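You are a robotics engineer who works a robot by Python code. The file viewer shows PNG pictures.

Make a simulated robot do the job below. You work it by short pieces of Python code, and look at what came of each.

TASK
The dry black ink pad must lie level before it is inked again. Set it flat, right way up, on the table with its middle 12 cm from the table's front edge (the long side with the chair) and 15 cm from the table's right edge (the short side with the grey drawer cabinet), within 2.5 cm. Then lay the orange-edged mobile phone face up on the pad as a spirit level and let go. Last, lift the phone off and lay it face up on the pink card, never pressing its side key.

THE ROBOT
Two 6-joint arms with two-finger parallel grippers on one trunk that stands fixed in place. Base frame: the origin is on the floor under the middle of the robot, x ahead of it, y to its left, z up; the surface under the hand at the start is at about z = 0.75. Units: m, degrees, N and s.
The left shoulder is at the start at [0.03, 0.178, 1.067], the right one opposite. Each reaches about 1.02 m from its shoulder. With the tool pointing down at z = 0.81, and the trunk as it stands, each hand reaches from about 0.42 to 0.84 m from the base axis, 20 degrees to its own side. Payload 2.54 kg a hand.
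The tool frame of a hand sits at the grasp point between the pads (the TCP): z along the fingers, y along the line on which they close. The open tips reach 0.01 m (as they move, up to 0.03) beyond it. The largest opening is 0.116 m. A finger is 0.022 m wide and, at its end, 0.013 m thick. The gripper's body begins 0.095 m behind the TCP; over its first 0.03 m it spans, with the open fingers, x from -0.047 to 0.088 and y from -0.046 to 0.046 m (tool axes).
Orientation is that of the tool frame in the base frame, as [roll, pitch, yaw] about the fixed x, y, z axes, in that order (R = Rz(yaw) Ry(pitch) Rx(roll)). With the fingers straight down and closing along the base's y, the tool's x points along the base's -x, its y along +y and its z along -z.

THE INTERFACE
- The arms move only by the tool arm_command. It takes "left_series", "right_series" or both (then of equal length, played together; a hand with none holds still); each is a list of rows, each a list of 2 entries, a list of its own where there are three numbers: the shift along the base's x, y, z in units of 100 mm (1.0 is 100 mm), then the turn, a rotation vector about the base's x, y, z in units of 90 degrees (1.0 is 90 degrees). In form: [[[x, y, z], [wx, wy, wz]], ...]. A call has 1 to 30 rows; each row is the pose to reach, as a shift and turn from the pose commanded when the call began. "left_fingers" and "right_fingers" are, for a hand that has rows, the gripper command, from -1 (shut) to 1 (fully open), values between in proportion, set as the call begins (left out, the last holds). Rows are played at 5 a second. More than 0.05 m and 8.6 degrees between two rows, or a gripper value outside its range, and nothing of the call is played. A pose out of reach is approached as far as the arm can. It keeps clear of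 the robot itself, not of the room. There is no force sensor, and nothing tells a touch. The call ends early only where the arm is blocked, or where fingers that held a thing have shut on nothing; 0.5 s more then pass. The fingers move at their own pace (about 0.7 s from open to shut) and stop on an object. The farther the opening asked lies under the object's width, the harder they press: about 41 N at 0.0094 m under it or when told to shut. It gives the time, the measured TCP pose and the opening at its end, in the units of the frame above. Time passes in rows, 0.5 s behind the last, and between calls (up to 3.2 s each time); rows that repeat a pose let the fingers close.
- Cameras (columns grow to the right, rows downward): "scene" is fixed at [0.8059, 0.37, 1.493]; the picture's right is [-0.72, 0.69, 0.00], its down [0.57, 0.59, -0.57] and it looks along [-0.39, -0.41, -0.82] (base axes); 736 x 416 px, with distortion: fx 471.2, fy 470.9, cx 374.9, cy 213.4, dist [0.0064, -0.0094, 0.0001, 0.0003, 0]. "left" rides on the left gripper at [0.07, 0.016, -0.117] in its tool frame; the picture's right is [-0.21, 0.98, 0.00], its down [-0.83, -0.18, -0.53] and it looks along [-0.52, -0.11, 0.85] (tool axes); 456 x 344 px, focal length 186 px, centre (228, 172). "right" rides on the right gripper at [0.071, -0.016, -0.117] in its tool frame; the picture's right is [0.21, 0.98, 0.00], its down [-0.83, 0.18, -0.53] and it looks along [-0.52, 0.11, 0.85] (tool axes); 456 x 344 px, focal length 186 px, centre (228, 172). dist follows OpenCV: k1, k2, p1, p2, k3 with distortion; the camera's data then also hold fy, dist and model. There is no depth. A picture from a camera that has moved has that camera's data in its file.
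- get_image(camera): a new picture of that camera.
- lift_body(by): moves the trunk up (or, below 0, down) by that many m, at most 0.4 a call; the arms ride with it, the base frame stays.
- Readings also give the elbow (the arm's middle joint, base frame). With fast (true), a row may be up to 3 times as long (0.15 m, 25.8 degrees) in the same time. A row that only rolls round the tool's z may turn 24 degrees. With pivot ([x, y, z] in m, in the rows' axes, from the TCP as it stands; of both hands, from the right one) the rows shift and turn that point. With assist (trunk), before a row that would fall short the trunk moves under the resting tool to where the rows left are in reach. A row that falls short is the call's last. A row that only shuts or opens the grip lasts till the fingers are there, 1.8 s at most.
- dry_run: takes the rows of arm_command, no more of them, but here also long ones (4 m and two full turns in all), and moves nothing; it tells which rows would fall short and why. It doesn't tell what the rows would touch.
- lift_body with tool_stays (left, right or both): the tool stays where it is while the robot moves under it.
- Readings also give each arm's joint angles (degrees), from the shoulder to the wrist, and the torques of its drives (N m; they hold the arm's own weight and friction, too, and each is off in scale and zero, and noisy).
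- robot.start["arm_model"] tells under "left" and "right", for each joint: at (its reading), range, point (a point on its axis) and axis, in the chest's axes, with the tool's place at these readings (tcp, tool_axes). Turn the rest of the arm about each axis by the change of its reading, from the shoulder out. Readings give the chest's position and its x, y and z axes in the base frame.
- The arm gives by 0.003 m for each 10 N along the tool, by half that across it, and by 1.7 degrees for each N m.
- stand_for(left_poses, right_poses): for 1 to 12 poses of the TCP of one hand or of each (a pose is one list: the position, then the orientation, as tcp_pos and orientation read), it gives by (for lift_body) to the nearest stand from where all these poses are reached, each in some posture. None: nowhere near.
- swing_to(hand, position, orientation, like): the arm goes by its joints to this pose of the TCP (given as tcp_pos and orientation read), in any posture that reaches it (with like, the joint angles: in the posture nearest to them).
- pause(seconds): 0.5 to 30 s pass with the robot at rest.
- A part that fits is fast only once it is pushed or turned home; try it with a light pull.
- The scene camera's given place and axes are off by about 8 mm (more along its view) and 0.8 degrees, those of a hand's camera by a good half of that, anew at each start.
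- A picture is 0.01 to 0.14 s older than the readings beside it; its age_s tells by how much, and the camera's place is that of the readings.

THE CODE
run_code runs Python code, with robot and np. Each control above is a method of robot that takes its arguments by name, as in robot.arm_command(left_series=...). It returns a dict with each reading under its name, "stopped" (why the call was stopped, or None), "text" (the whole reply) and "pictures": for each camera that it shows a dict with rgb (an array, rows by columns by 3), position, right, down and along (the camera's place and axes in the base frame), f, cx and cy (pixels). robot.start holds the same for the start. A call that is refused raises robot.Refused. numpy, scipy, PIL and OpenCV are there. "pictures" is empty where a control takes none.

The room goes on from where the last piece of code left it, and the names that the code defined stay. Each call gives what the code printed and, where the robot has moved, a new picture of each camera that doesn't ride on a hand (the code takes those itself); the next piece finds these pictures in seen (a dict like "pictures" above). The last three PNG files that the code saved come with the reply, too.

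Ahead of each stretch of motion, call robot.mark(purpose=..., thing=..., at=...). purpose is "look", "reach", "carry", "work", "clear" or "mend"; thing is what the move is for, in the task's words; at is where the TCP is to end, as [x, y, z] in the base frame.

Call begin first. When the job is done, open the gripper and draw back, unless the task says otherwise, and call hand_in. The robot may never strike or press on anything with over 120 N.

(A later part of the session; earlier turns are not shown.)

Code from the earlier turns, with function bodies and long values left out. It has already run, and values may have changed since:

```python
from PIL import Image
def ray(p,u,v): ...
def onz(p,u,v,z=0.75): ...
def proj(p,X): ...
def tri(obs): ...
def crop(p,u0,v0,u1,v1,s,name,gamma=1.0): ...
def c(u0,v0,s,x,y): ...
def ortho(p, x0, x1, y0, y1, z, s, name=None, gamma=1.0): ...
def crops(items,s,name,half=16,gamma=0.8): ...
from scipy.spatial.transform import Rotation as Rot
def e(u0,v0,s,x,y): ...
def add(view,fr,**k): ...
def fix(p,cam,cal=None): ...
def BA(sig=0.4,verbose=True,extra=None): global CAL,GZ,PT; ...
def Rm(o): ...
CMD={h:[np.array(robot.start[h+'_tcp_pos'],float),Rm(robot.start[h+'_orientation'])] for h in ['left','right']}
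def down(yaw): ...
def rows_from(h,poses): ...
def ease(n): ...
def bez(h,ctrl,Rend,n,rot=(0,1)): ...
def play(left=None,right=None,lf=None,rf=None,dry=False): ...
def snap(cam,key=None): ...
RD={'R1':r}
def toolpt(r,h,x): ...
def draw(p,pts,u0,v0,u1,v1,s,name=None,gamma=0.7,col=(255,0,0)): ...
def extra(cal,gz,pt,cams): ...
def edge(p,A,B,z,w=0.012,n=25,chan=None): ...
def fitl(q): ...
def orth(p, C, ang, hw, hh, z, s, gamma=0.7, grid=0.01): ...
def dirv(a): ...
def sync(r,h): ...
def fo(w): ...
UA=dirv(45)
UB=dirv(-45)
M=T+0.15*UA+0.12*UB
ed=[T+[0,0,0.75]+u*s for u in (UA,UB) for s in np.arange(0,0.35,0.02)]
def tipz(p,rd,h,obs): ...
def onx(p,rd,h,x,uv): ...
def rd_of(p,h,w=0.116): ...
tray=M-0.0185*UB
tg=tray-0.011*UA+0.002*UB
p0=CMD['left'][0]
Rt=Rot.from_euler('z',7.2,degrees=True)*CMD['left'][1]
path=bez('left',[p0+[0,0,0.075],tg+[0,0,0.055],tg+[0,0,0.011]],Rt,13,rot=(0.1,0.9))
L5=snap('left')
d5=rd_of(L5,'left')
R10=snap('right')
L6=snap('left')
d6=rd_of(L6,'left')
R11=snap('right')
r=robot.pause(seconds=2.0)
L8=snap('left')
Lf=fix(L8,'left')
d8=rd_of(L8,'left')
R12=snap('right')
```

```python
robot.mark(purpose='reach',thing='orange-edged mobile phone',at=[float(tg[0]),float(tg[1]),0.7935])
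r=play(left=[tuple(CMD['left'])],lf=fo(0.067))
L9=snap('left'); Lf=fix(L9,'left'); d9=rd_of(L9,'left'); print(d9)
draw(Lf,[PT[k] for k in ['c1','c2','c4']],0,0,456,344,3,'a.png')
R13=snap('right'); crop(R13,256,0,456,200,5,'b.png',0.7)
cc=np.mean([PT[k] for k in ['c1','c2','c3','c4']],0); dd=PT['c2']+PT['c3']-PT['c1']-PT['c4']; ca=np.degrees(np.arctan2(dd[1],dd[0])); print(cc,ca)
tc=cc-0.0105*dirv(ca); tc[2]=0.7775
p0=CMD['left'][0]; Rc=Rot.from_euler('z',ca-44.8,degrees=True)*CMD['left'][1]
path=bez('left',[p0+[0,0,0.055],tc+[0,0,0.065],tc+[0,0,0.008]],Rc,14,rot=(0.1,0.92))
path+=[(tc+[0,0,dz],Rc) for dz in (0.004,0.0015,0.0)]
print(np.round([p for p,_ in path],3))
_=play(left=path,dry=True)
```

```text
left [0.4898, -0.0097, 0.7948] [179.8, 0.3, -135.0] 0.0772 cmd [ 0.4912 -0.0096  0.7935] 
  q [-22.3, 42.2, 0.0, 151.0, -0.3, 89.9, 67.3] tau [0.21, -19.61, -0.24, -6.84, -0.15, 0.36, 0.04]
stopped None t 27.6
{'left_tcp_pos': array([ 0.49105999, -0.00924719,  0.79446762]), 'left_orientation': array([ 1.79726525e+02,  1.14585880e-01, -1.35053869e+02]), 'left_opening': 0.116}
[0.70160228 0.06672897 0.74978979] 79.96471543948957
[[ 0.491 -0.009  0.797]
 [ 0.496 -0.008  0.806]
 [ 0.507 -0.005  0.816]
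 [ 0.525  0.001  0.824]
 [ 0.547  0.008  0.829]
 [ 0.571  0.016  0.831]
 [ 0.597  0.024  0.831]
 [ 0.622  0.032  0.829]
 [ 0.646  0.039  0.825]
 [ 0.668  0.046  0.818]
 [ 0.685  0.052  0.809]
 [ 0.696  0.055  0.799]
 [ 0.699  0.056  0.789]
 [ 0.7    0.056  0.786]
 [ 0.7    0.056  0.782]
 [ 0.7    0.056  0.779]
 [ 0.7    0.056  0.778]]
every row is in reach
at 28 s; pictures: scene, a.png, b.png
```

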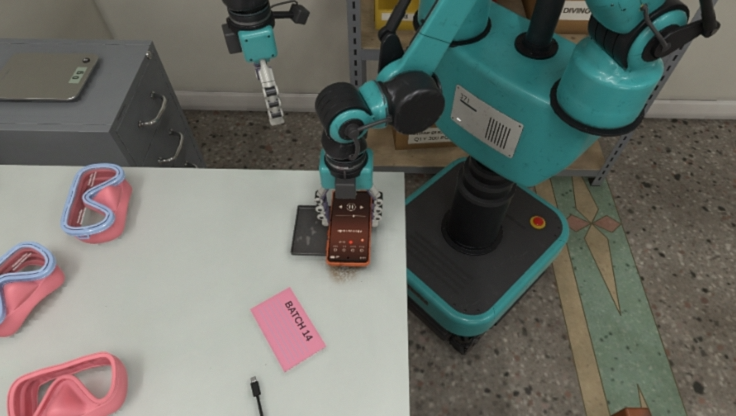

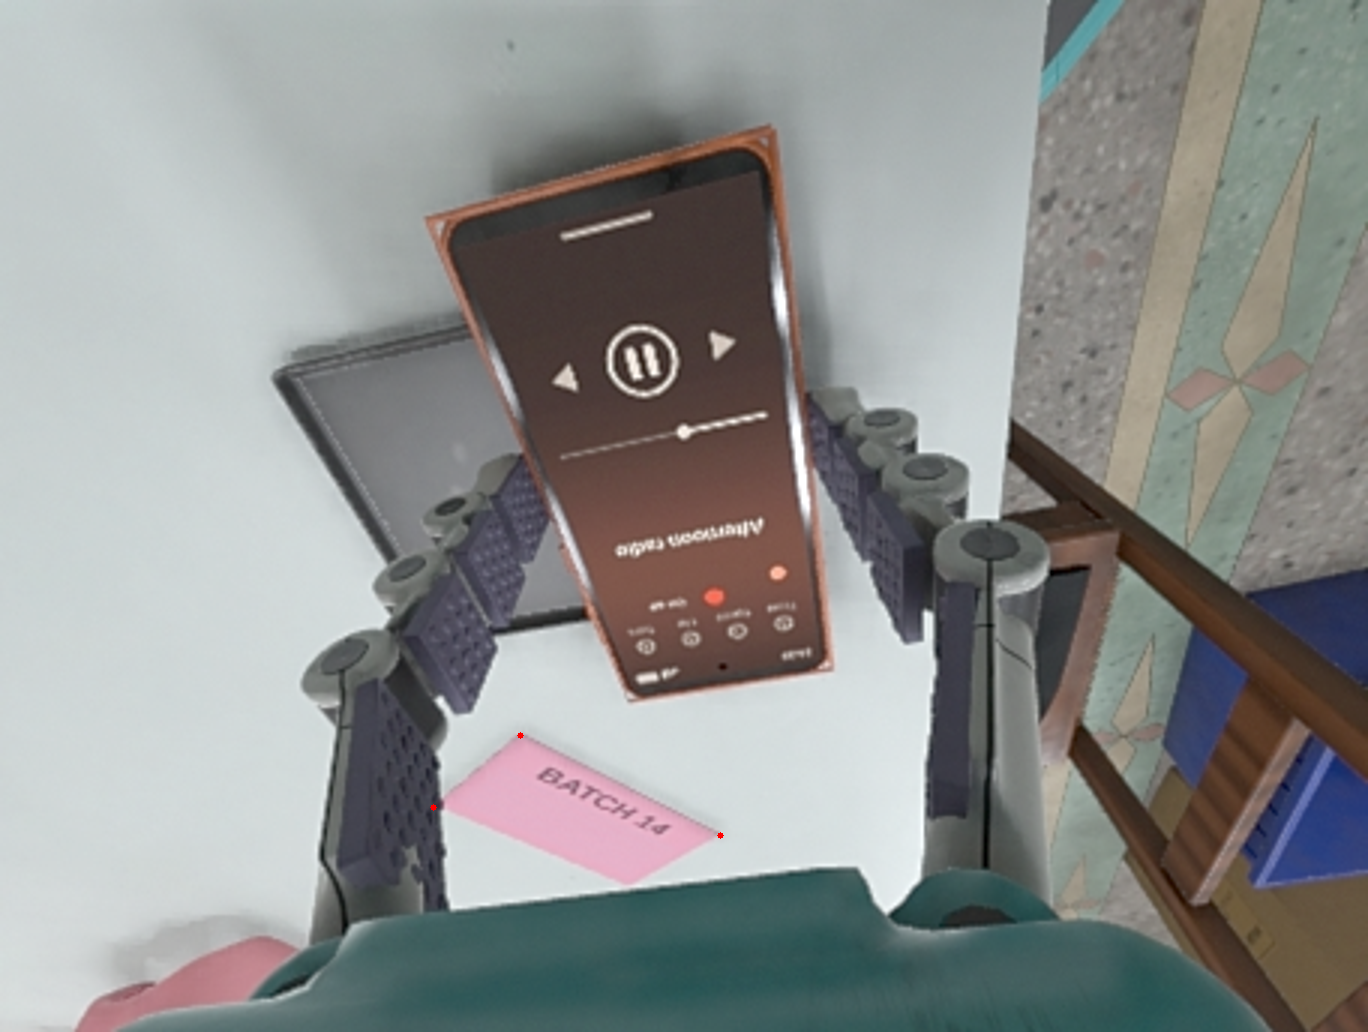

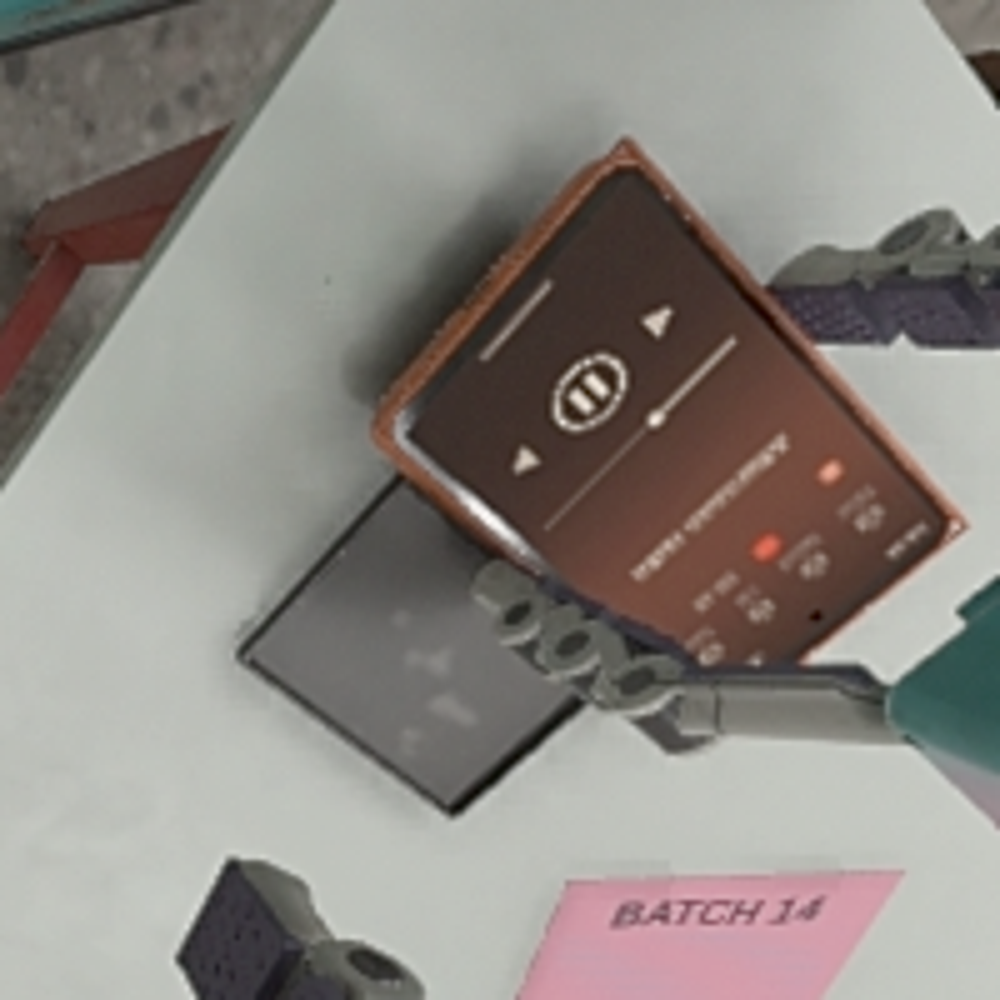

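```python
tc[2]=0.7782
path=bez('left',[p0+[0,0,0.04],p0+[0,0,0.045],tc+[0,0,0.07],tc+[0,0,0.008]],Rc,14,rot=(0.1,0.92))
path+=[(tc+[0,0,dz],Rc) for dz in (0.004,0.0015,0.0)]
robot.mark(purpose='carry',thing='orange-edged mobile phone',at=list(map(float,tc)))
r=play(left=path)
L10=snap('left'); Lf=fix(L10,'left'); print(rd_of(L10,'left'))
draw(Lf,[PT[k] for k in ['c1','c2','c3','c4','plug']],0,0,456,344,3,'a.png')
R14=snap('right'); crop(R14,256,40,456,240,5,'b.png',0.7)
```

```text
left [0.7, 0.0562, 0.7809] [179.9, 0.2, -100.0] 0.0772 cmd [0.6998 0.0564 0.7782] 
  q [-10.3, 63.4, 0.0, 126.7, -0.2, 89.9, 90.2] tau [-0.52, -27.54, -0.56, -9.77, 0.39, 0.49, 0.08]
stopped None t 31.2
{'left_tcp_pos': array([0.69985951, 0.05695167, 0.78040823]), 'left_orientation': array([ 1.79862571e+02,  1.18084559e-01, -1.00077329e+02]), 'left_opening': 0.116}
at 31 s; pictures: scene, a.png, b.png
```

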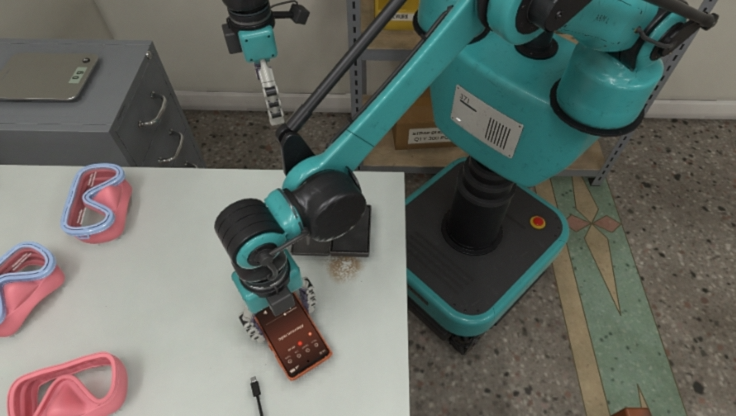

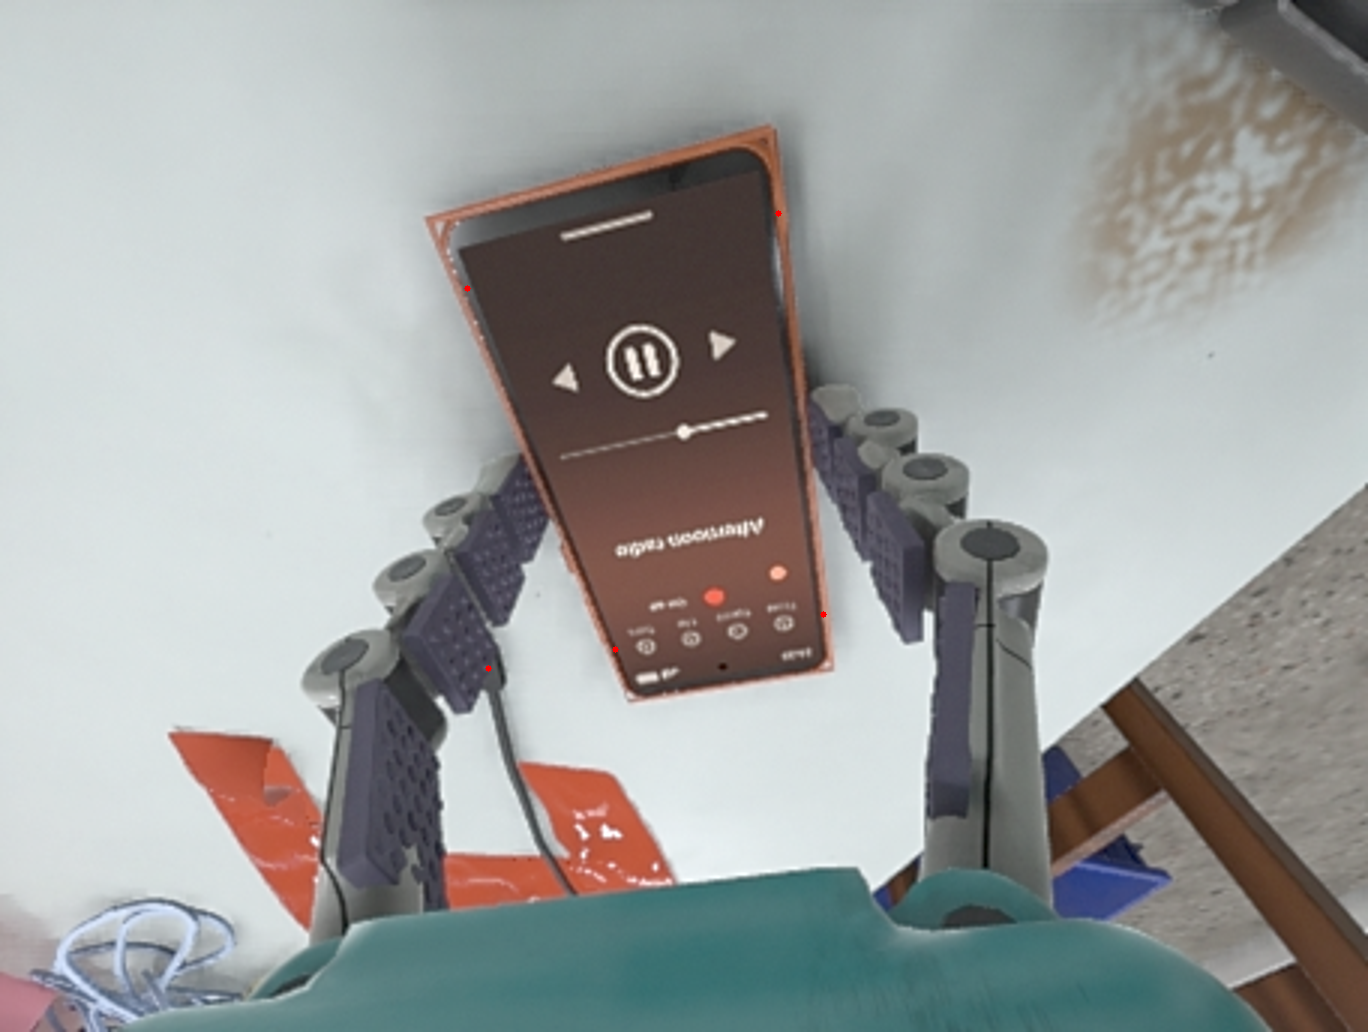

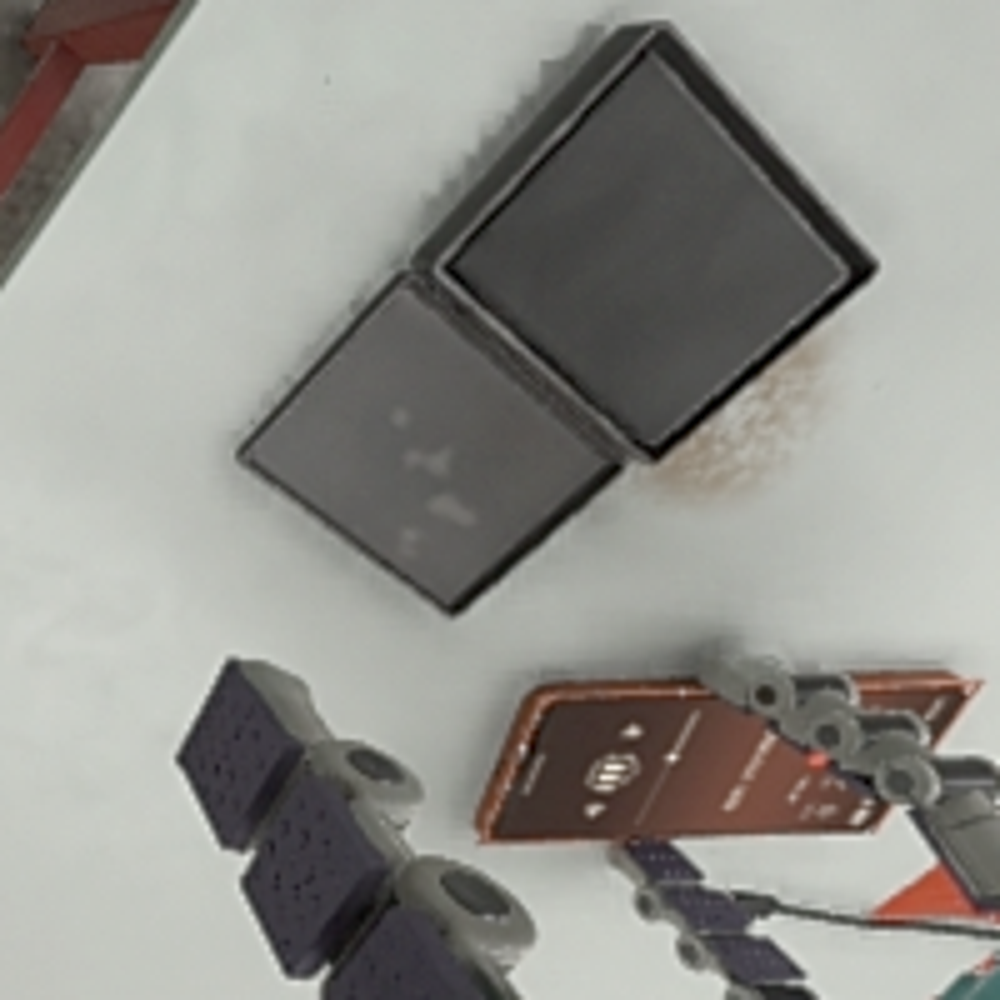

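```python
end=np.array([0.58,0.20,0.95])
robot.mark(purpose='clear',thing='orange-edged mobile phone',at=list(map(float,end)))
r=play(left=[tuple(CMD['left'])],lf=1.0)
if r['left_opening']>0.1:
    p0=CMD['left'][0]
    r=play(left=bez('left',[p0+[0,0,0.12],end],down(55),10,rot=(0.2,1)))
Sf=fix(snap('scene'),'scene'); Rf=fix(snap('right'),'right'); Lf=fix(snap('left'),'left')
draw(Lf,ed+[PT[k] for k in ['c1','c2','c3','c4','plug']],0,0,456,344,3,'a.png')
Image.fromarray(np.hstack([orth(p,M,45,0.16,0.13,0.75,2000) for p in (Sf,Rf,Lf)])).save('b.png')
draw(Rf,[],330,140,456,230,9,'c.png')
```

```text
left [0.6991, 0.057, 0.7786] [179.9, 0.1, -99.8] 0.1156 cmd [0.6998 0.0564 0.7782] 
  q [-10.3, 63.6, 0.0, 127.0, -0.1, 89.9, 90.5] tau [0.32, -29.04, -0.5, -10.67, 0.22, 0.04, 0.08]
stopped None t 32.2
left [0.5805, 0.1992, 0.9519] [179.9, 0.1, -125.0] 0.1156 cmd [0.58 0.2  0.95] 
  q [2.2, 29.1, 0.0, 122.6, -0.1, 89.8, 52.8] tau [0.12, -21.19, -0.32, -10.62, 0.23, -0.02, 0.05]
stopped None t 34.6
at 35 s; pictures: scene, a.png, b.png, c.png
```

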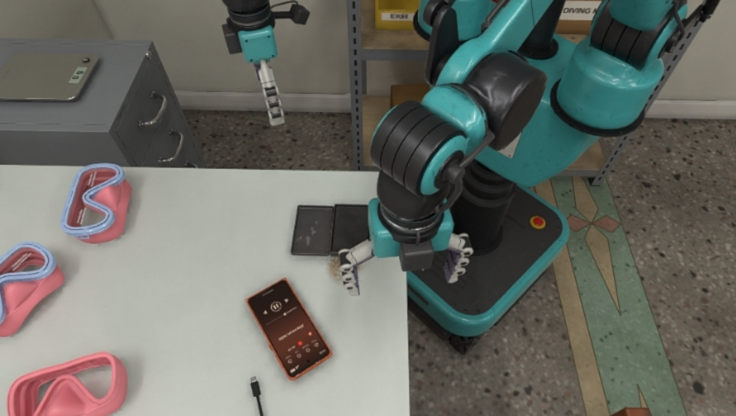

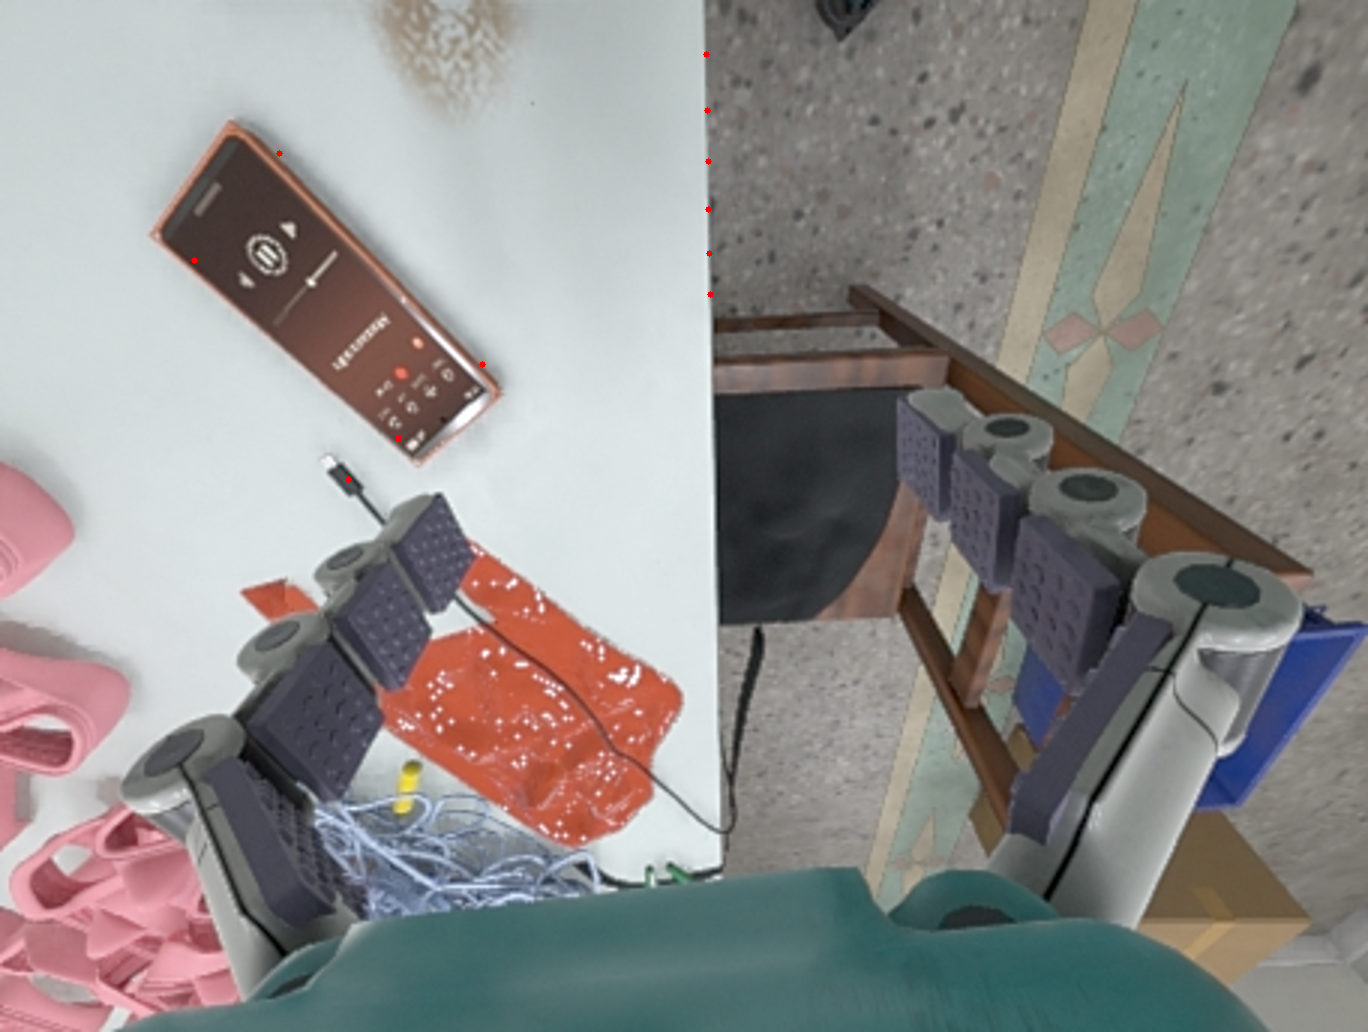

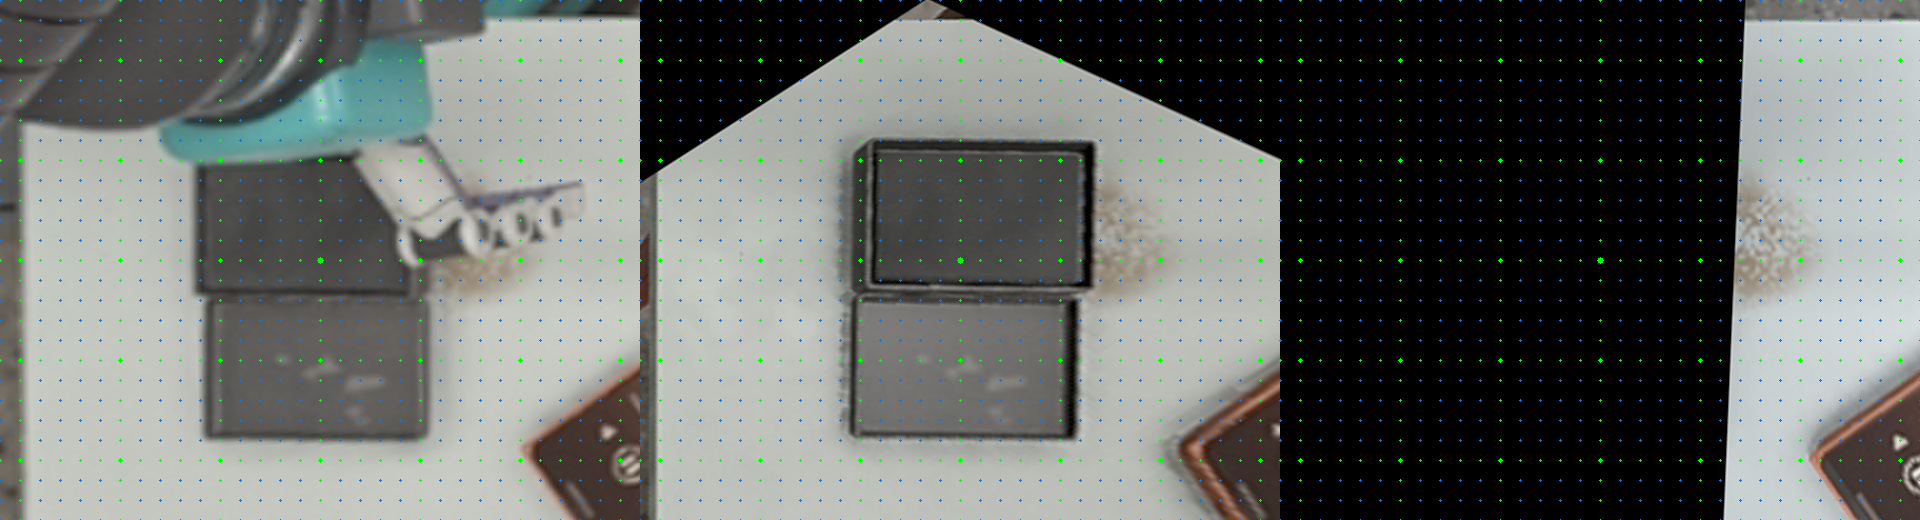

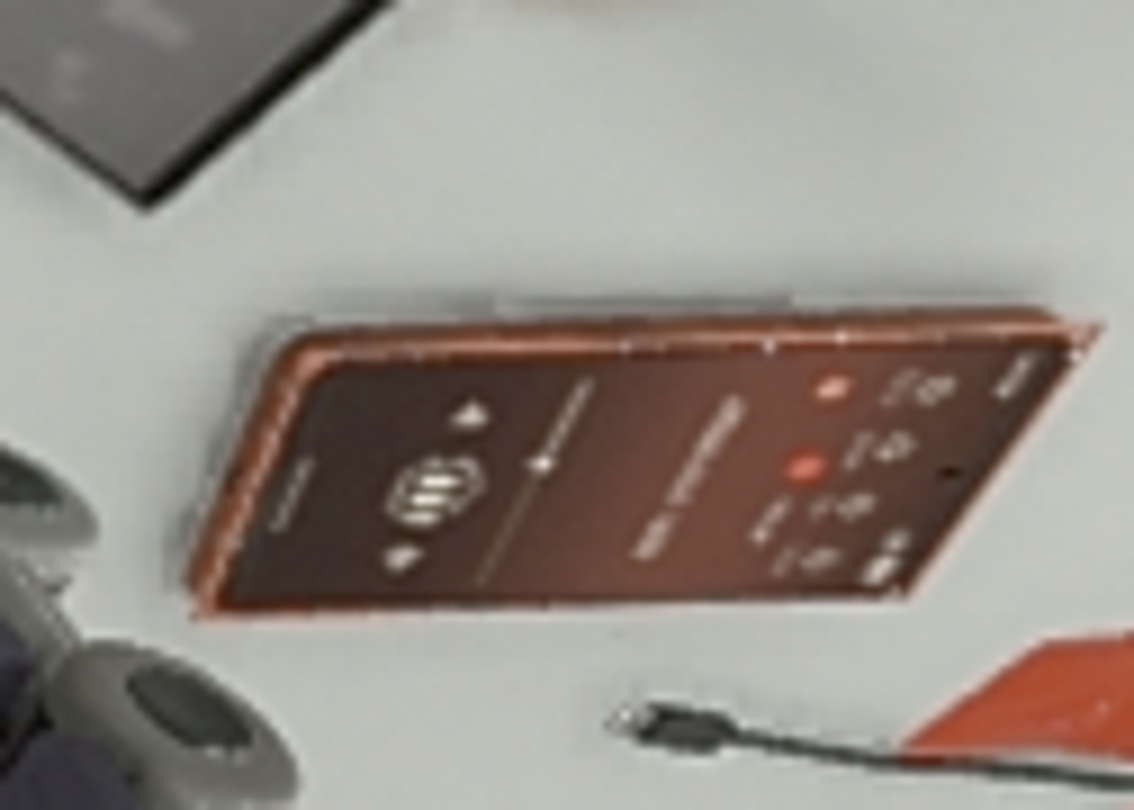

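Request:
hand_in()

```text
Handed in.
```

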